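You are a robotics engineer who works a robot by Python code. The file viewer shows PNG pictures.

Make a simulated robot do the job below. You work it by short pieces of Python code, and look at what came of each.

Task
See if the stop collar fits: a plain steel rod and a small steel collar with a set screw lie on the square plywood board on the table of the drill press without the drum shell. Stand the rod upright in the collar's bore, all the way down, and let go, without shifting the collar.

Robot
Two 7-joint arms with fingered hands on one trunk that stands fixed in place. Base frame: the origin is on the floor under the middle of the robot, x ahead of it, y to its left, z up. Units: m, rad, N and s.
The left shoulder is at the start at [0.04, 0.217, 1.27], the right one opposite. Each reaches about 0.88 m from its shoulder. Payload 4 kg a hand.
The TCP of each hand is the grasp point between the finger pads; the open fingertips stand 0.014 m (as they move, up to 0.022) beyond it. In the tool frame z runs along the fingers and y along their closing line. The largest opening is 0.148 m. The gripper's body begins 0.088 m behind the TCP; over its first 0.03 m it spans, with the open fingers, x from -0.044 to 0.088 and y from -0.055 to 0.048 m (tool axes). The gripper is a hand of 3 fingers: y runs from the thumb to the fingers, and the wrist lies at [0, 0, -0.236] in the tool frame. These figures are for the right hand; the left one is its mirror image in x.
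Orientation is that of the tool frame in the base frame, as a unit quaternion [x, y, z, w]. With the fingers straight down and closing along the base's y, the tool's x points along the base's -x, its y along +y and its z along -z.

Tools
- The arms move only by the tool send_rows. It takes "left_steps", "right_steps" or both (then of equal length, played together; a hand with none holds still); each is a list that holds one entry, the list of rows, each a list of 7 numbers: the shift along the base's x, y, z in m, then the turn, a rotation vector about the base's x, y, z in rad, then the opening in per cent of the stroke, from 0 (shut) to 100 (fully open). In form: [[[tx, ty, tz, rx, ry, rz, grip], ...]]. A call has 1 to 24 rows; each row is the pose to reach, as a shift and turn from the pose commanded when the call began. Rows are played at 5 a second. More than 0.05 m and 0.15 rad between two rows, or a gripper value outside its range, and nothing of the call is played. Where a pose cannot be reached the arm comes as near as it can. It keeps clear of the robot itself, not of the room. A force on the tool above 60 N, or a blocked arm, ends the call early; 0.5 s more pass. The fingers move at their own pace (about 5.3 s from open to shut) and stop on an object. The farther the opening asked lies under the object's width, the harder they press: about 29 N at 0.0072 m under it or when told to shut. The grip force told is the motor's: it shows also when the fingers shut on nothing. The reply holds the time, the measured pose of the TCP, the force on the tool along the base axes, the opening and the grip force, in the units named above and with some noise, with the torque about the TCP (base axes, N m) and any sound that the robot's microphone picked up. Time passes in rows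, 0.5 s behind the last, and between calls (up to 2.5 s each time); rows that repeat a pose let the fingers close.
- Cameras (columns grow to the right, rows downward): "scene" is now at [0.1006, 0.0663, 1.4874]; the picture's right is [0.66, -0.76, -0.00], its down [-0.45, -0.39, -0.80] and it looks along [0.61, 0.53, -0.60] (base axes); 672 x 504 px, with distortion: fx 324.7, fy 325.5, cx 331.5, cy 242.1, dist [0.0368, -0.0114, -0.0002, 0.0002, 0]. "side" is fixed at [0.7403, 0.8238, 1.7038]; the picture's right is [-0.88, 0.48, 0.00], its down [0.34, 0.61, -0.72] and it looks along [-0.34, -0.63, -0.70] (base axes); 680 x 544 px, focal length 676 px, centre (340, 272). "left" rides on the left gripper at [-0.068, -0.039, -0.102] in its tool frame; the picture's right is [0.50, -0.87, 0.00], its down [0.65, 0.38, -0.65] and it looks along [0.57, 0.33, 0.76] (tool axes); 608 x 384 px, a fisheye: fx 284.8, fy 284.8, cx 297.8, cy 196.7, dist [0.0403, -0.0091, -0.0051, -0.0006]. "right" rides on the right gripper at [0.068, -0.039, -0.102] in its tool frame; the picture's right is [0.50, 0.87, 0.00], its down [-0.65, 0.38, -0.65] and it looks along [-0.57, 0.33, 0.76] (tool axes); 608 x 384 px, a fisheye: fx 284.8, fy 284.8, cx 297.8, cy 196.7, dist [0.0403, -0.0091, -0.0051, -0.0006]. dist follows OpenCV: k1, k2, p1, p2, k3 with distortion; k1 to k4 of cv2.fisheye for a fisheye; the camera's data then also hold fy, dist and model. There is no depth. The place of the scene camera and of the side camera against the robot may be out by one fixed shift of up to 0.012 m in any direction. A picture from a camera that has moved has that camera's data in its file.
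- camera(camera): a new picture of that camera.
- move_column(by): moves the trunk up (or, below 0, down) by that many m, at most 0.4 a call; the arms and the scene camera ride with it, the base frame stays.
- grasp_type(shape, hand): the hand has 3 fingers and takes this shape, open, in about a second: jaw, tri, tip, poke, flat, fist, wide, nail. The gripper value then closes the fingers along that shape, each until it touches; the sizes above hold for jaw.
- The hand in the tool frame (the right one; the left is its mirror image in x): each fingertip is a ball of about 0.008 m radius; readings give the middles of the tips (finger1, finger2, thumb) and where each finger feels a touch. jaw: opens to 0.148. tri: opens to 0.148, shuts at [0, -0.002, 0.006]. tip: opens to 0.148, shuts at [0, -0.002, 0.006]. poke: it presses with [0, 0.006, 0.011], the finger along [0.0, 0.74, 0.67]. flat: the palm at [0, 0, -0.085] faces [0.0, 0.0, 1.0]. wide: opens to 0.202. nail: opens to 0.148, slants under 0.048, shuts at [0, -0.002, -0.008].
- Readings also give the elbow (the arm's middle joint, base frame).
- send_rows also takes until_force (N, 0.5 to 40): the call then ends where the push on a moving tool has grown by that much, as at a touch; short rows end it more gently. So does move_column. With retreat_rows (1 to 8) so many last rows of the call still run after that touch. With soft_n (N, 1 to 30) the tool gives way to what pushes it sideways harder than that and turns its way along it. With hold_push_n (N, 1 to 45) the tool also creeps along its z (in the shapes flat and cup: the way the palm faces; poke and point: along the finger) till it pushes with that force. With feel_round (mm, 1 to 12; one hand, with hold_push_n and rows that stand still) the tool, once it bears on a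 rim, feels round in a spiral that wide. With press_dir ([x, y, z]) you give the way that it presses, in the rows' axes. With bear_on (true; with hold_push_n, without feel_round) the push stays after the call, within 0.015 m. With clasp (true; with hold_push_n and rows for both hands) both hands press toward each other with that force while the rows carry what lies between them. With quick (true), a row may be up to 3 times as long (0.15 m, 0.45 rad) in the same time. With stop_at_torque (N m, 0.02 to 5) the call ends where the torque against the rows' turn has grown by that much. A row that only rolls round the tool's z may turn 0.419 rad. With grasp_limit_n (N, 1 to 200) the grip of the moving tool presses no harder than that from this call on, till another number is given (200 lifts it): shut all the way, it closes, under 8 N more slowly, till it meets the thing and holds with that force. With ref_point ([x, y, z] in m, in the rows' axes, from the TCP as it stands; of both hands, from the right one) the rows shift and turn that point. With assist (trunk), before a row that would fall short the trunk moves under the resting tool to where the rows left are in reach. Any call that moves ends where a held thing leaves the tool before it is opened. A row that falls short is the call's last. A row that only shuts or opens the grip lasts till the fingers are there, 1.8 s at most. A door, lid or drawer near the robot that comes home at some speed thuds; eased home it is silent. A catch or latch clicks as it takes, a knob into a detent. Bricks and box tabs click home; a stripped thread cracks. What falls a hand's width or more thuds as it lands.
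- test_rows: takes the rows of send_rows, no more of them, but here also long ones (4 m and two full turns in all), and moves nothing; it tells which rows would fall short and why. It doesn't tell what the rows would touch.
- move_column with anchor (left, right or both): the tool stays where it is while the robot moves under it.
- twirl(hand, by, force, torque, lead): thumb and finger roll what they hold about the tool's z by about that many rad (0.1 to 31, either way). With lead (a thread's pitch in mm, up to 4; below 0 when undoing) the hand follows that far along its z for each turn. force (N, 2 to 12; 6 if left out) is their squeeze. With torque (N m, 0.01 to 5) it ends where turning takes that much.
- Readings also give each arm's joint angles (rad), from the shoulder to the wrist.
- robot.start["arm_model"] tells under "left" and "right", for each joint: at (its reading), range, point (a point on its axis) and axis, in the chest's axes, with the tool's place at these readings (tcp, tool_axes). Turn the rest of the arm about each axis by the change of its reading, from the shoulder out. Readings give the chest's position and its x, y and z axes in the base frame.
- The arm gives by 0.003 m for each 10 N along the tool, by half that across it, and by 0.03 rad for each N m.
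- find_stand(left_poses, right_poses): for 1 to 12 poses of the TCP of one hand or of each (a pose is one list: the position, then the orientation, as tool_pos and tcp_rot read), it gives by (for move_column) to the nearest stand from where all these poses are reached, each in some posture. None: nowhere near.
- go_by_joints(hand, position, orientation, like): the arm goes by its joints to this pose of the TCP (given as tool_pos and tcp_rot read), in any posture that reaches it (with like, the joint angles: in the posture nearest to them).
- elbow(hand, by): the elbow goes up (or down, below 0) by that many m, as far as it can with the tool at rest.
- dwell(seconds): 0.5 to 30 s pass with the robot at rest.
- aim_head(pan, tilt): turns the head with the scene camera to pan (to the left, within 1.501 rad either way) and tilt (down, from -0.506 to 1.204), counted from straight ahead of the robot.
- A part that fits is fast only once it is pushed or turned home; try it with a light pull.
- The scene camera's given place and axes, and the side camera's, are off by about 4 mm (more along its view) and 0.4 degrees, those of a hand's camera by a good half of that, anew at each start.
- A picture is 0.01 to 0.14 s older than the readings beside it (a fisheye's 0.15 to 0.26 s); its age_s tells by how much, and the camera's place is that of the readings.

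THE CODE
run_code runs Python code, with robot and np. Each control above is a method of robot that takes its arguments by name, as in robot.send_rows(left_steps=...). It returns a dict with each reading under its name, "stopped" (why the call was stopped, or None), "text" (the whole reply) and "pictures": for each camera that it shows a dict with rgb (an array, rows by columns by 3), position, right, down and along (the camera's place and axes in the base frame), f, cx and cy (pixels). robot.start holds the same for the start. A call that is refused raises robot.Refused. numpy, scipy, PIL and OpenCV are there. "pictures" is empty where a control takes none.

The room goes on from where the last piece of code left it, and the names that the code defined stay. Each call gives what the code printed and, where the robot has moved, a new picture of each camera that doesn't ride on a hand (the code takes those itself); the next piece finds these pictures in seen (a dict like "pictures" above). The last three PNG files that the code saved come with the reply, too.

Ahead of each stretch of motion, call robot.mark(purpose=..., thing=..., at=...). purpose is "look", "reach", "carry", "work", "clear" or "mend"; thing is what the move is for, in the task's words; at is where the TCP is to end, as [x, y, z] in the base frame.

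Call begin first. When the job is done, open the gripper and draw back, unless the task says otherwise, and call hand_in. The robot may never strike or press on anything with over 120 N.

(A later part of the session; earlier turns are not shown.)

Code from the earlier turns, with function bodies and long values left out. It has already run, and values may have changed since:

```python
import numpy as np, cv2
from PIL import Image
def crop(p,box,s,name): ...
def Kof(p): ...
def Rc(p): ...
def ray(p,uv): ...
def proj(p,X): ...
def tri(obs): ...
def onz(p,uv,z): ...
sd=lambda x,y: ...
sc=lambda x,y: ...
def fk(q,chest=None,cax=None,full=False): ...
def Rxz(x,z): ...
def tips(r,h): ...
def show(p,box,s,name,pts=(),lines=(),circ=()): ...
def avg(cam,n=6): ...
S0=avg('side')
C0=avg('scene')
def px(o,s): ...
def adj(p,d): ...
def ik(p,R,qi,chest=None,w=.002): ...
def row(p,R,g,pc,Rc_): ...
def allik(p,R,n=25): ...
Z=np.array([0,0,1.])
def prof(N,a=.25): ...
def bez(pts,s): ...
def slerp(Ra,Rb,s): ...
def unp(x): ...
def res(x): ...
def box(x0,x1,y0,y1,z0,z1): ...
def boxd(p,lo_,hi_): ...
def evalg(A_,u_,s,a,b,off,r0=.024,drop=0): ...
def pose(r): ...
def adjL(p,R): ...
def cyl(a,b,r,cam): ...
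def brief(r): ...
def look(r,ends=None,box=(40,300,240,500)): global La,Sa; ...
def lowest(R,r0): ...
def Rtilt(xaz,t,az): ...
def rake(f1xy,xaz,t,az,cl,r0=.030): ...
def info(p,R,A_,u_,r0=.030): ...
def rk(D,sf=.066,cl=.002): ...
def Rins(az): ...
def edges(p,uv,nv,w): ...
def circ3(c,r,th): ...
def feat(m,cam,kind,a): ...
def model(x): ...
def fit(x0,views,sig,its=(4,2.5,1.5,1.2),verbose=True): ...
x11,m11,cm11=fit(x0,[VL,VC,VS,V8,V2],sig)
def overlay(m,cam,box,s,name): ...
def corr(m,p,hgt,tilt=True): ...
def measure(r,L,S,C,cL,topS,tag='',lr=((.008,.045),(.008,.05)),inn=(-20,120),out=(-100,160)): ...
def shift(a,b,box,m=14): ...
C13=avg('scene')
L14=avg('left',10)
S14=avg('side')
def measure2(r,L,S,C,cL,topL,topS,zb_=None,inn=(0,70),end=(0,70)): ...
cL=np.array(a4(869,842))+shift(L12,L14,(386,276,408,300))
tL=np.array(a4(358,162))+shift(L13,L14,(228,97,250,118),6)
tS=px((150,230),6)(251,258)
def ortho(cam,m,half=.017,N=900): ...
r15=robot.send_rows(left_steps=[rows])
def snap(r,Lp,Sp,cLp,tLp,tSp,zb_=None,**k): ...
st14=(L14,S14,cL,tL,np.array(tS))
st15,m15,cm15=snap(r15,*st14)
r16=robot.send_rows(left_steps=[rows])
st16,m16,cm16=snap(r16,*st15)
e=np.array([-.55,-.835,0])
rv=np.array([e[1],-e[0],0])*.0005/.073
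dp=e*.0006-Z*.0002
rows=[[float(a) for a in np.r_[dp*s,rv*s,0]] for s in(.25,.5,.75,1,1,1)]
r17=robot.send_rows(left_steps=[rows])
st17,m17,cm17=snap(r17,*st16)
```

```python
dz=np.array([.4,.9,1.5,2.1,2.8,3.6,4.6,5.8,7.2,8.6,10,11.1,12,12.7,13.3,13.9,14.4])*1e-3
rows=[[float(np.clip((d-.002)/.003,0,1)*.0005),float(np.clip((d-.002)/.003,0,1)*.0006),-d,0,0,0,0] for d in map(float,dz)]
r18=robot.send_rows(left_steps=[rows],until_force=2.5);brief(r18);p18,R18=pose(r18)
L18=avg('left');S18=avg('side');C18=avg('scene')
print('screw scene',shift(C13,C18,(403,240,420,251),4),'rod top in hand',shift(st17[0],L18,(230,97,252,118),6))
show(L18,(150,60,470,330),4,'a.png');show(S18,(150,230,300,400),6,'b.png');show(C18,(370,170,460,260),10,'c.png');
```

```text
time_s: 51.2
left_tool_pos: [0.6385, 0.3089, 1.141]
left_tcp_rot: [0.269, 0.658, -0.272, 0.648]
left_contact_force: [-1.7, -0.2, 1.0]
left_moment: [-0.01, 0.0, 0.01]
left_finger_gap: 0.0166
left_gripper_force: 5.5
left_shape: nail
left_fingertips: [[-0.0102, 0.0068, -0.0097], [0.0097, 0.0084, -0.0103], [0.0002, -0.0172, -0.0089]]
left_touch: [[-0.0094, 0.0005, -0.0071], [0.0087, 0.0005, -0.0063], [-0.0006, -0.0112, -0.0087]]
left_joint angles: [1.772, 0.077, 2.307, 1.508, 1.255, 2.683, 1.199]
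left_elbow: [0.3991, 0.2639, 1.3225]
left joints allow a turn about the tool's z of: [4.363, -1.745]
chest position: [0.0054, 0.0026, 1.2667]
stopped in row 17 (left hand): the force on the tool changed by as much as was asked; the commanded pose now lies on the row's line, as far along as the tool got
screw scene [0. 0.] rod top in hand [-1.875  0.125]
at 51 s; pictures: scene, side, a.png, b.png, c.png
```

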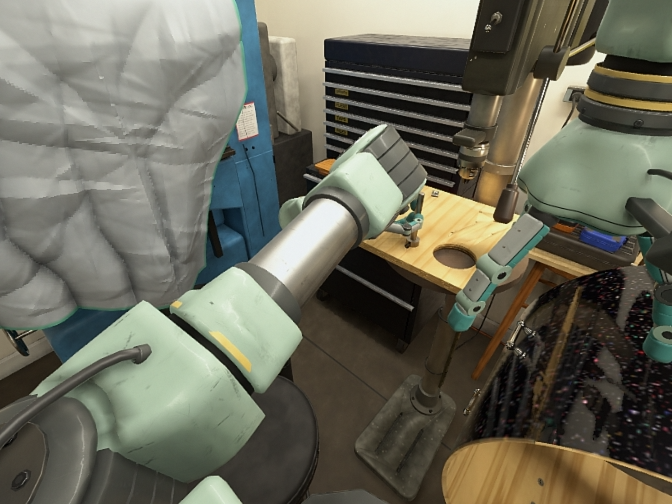

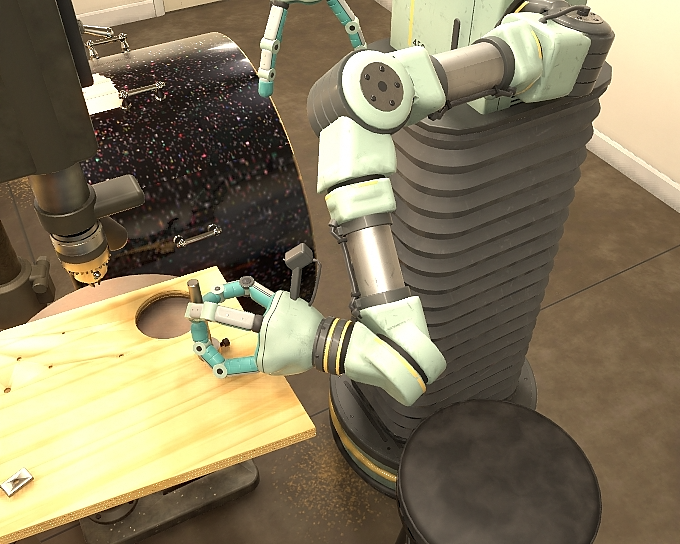

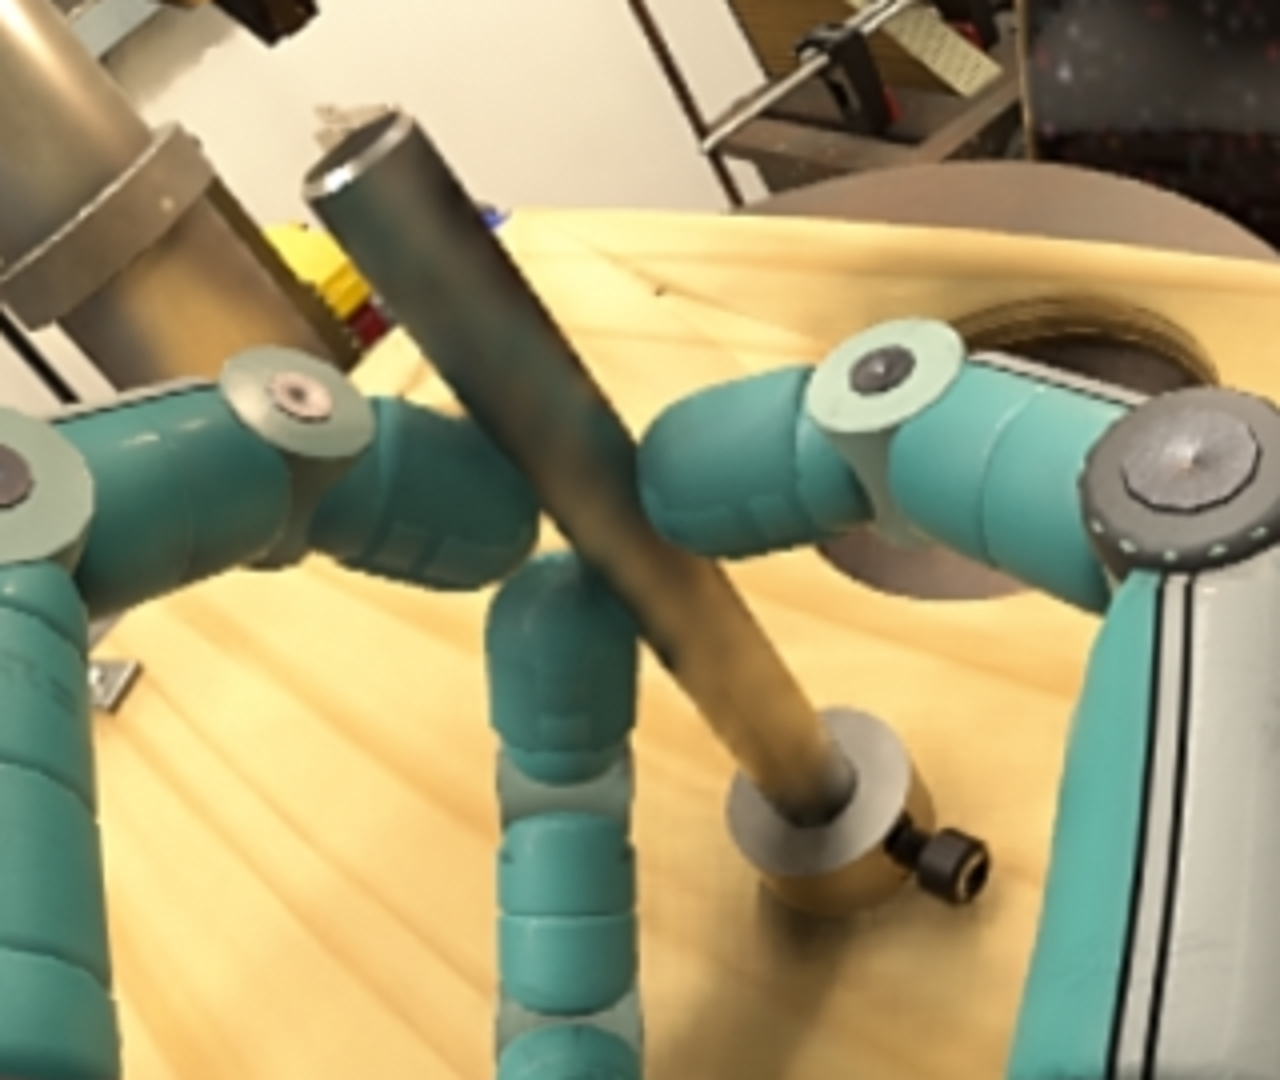

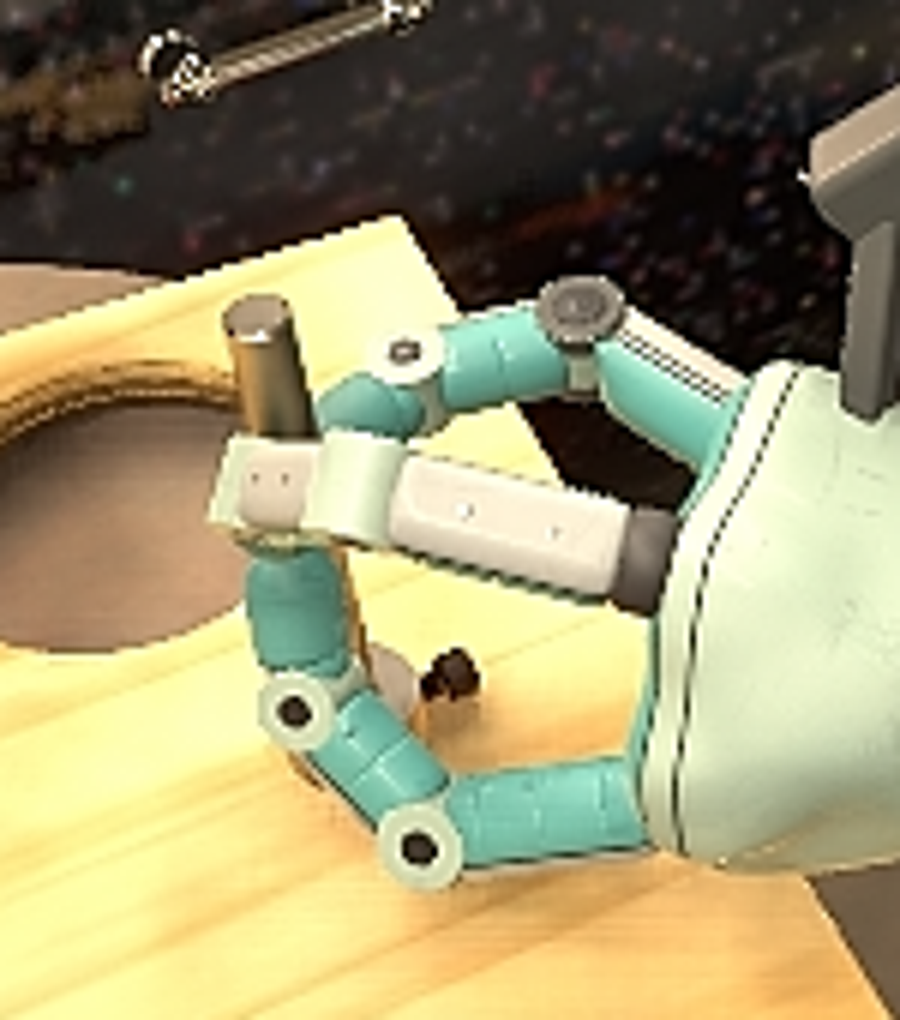

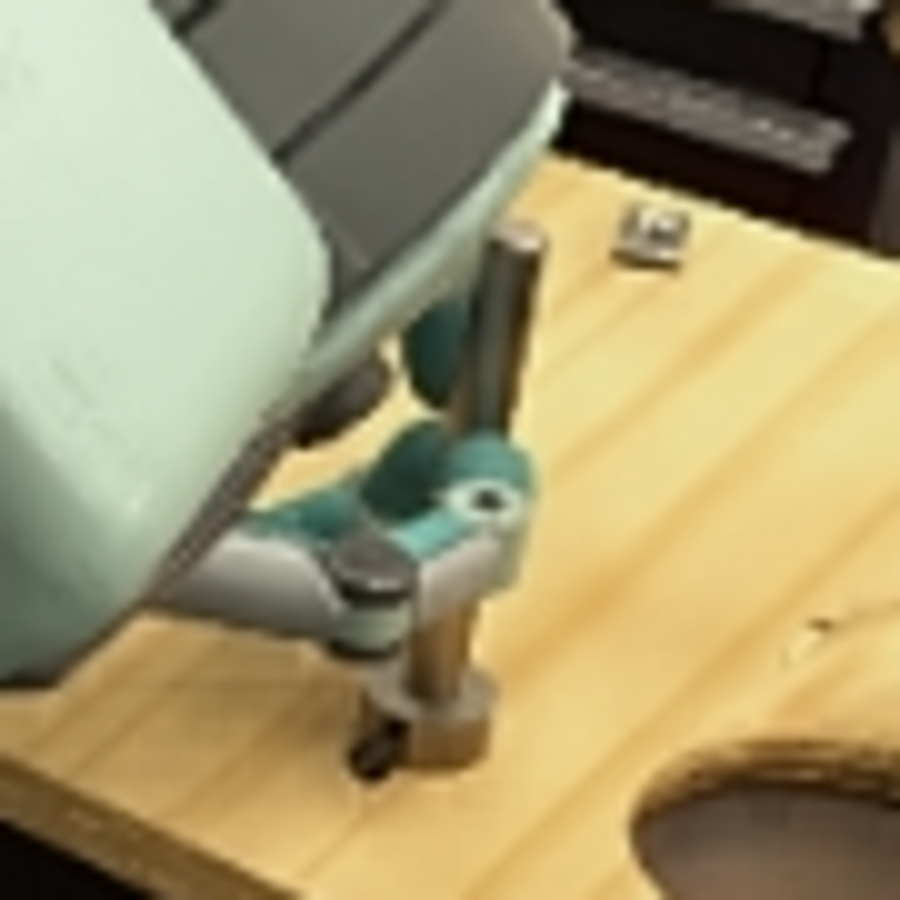

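```python
bk=-R18[:,2].copy();bk[2]=0;bk/=np.linalg.norm(bk)
seq=[(0,0,12),(0,0,15),(0,0,19),(0,0,22),(.003,.0005,23),(.010,.003,25),(.021,.009,28),(.035,.018,31),(.051,.030,35),(.066,.043,39),(.079,.056,43),(.089,.067,47),(.096,.075,51),(.1,.08,55)]
rows=[[float(a) for a in np.r_[bk*b+Z*h,0,0,0,g]] for b,h,g in seq]
t=robot.test_rows(left_steps=[rows])['text'];print(t)
if t.startswith('every'):
    robot.mark(purpose='clear',thing='steel rod',at=[float(a) for a in p18+bk*.1+Z*.08])
    r19=robot.send_rows(left_steps=[rows]);brief(r19)
    L19=avg('left');S19=avg('side');C19=avg('scene')
    print('screw scene',shift(C0,C19,(403,240,420,251),4),'board ref',shift(C0,C19,(428,186,445,200),4),'side',shift(S0,S19,(196,350,222,364),4),shift(S0,S19,(218,335,233,350),4))
    mf=dict(m11,b=m11['c']-Z*m11['h'],t=np.zeros(2))
    show(L19,(0,0,608,384),2,'a.png')
    Image.fromarray(np.hstack([show(S0,(175,265,245,375),7,None),show(S19,(175,265,245,375),7,None),overlay(mf,dict(cm11[2],rgb=S19['rgb']),(175,265,245,375),7,None)])).save('b.png')
    overlay(mf,dict(cm11[1],rgb=C19['rgb']),(380,180,450,260),10,'c.png')
```

```text
every row is in reach
left fingertips at the last pose, as now bent (base frame): [[0.565, 0.391, 1.231], [0.565, 0.393, 1.211], [0.549, 0.374, 1.221]]
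time_s: 55.6
left_tool_pos: [0.5672, 0.3795, 1.2208]
left_tcp_rot: [0.268, 0.658, -0.273, 0.649]
left_contact_force: [-0.7, -0.6, 0.3]
left_moment: [-0.02, 0.0, 0.0]
left_finger_gap: 0.0807
left_gripper_force: 0.0
left_shape: nail
left_fingertips: [[-0.0419, 0.024, 0.0068], [0.0427, 0.0236, 0.006], [-0.0005, -0.0475, 0.0066]]
left_joint angles: [2.096, 0.316, 2.34, 1.651, 0.866, 2.608, 1.117]
left_elbow: [0.346, 0.3504, 1.4236]
left joints allow a turn about the tool's z of: [4.363, -1.92]
chest position: [0.0058, 0.0024, 1.2691]
screw scene [ 0.25  -0.375] board ref [ 0.25  -0.125] side [-0.25   0.125] [0.    0.125]
at 56 s; pictures: scene, side, a.png, b.png, c.png
```

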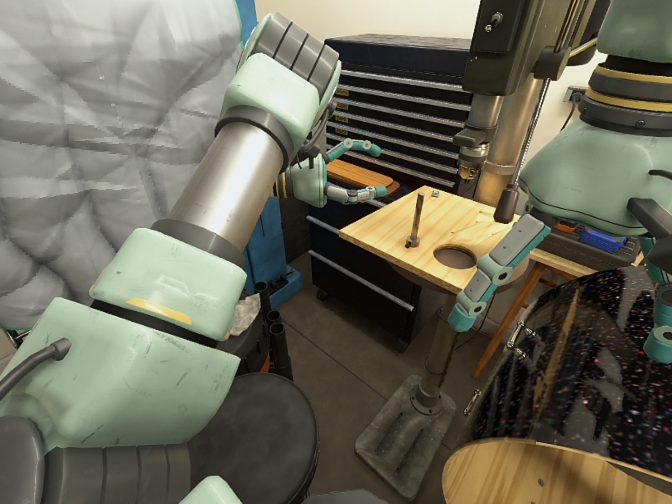

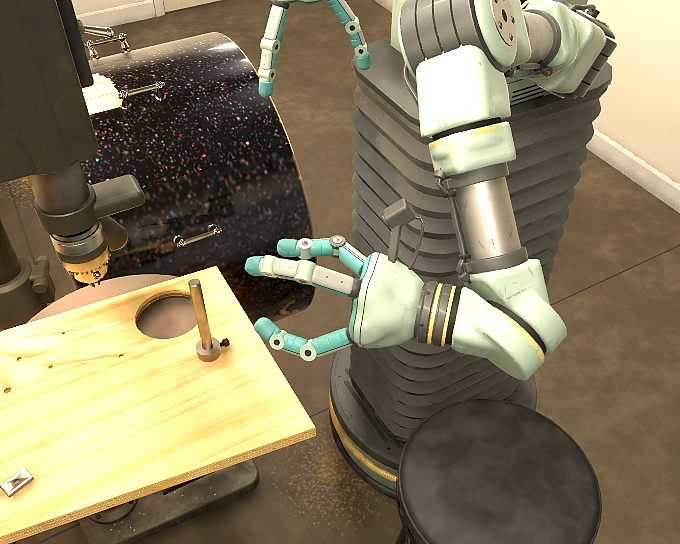

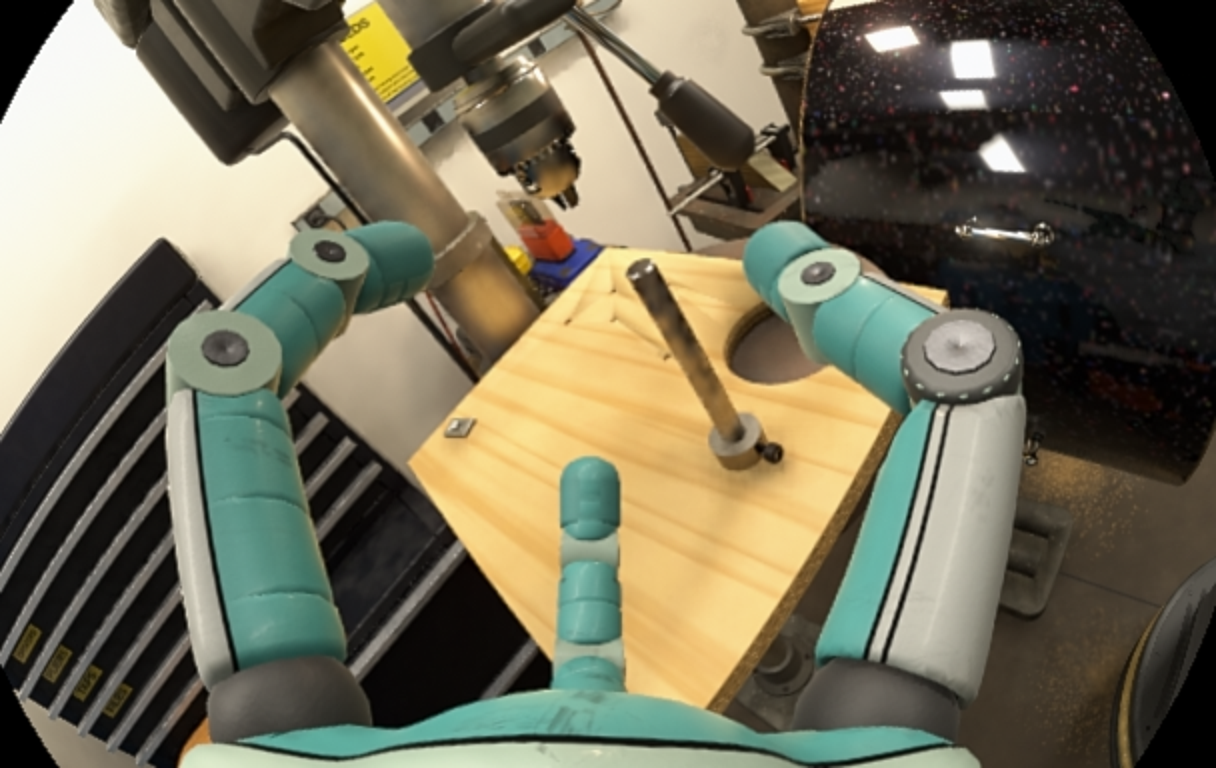

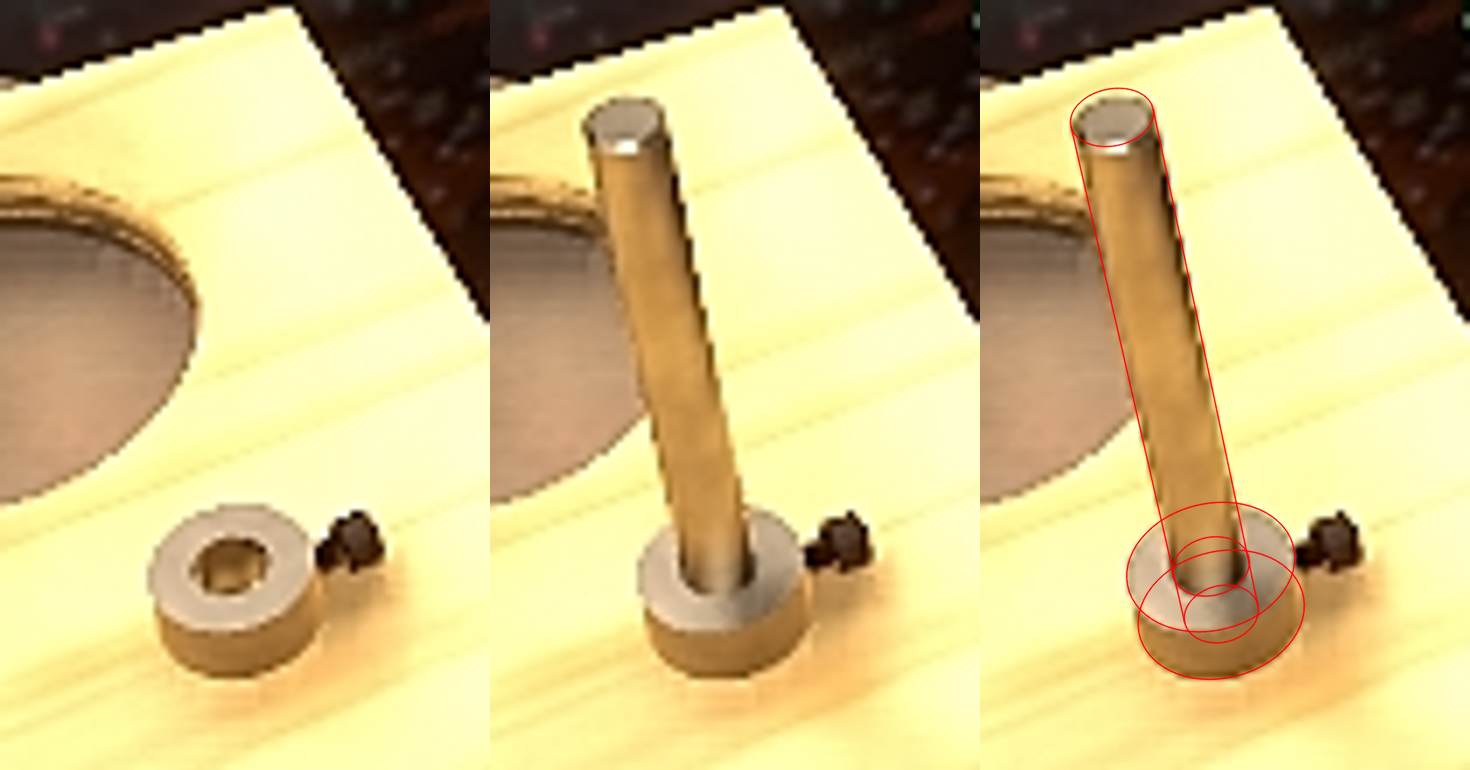

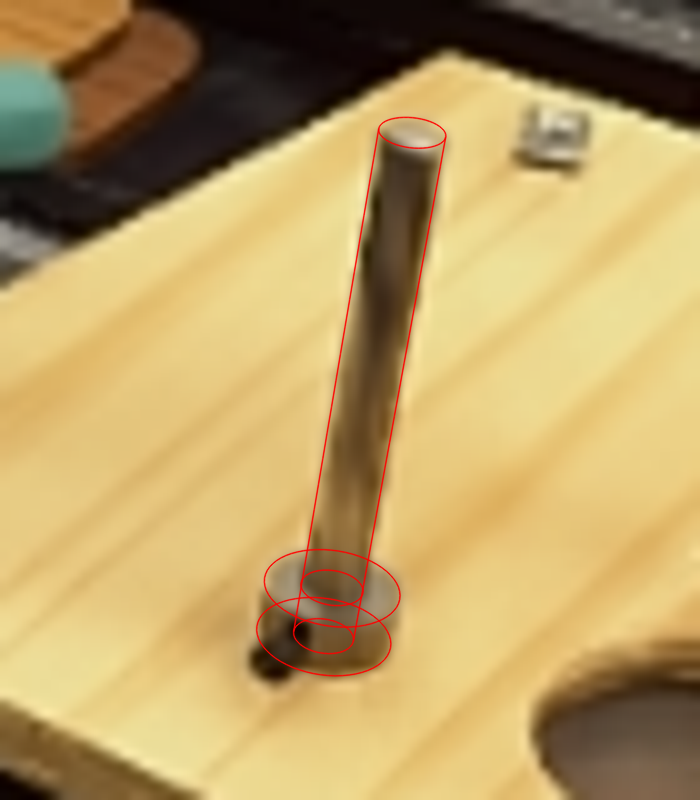

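Request:
hand_in()

```text
Handed in.
```

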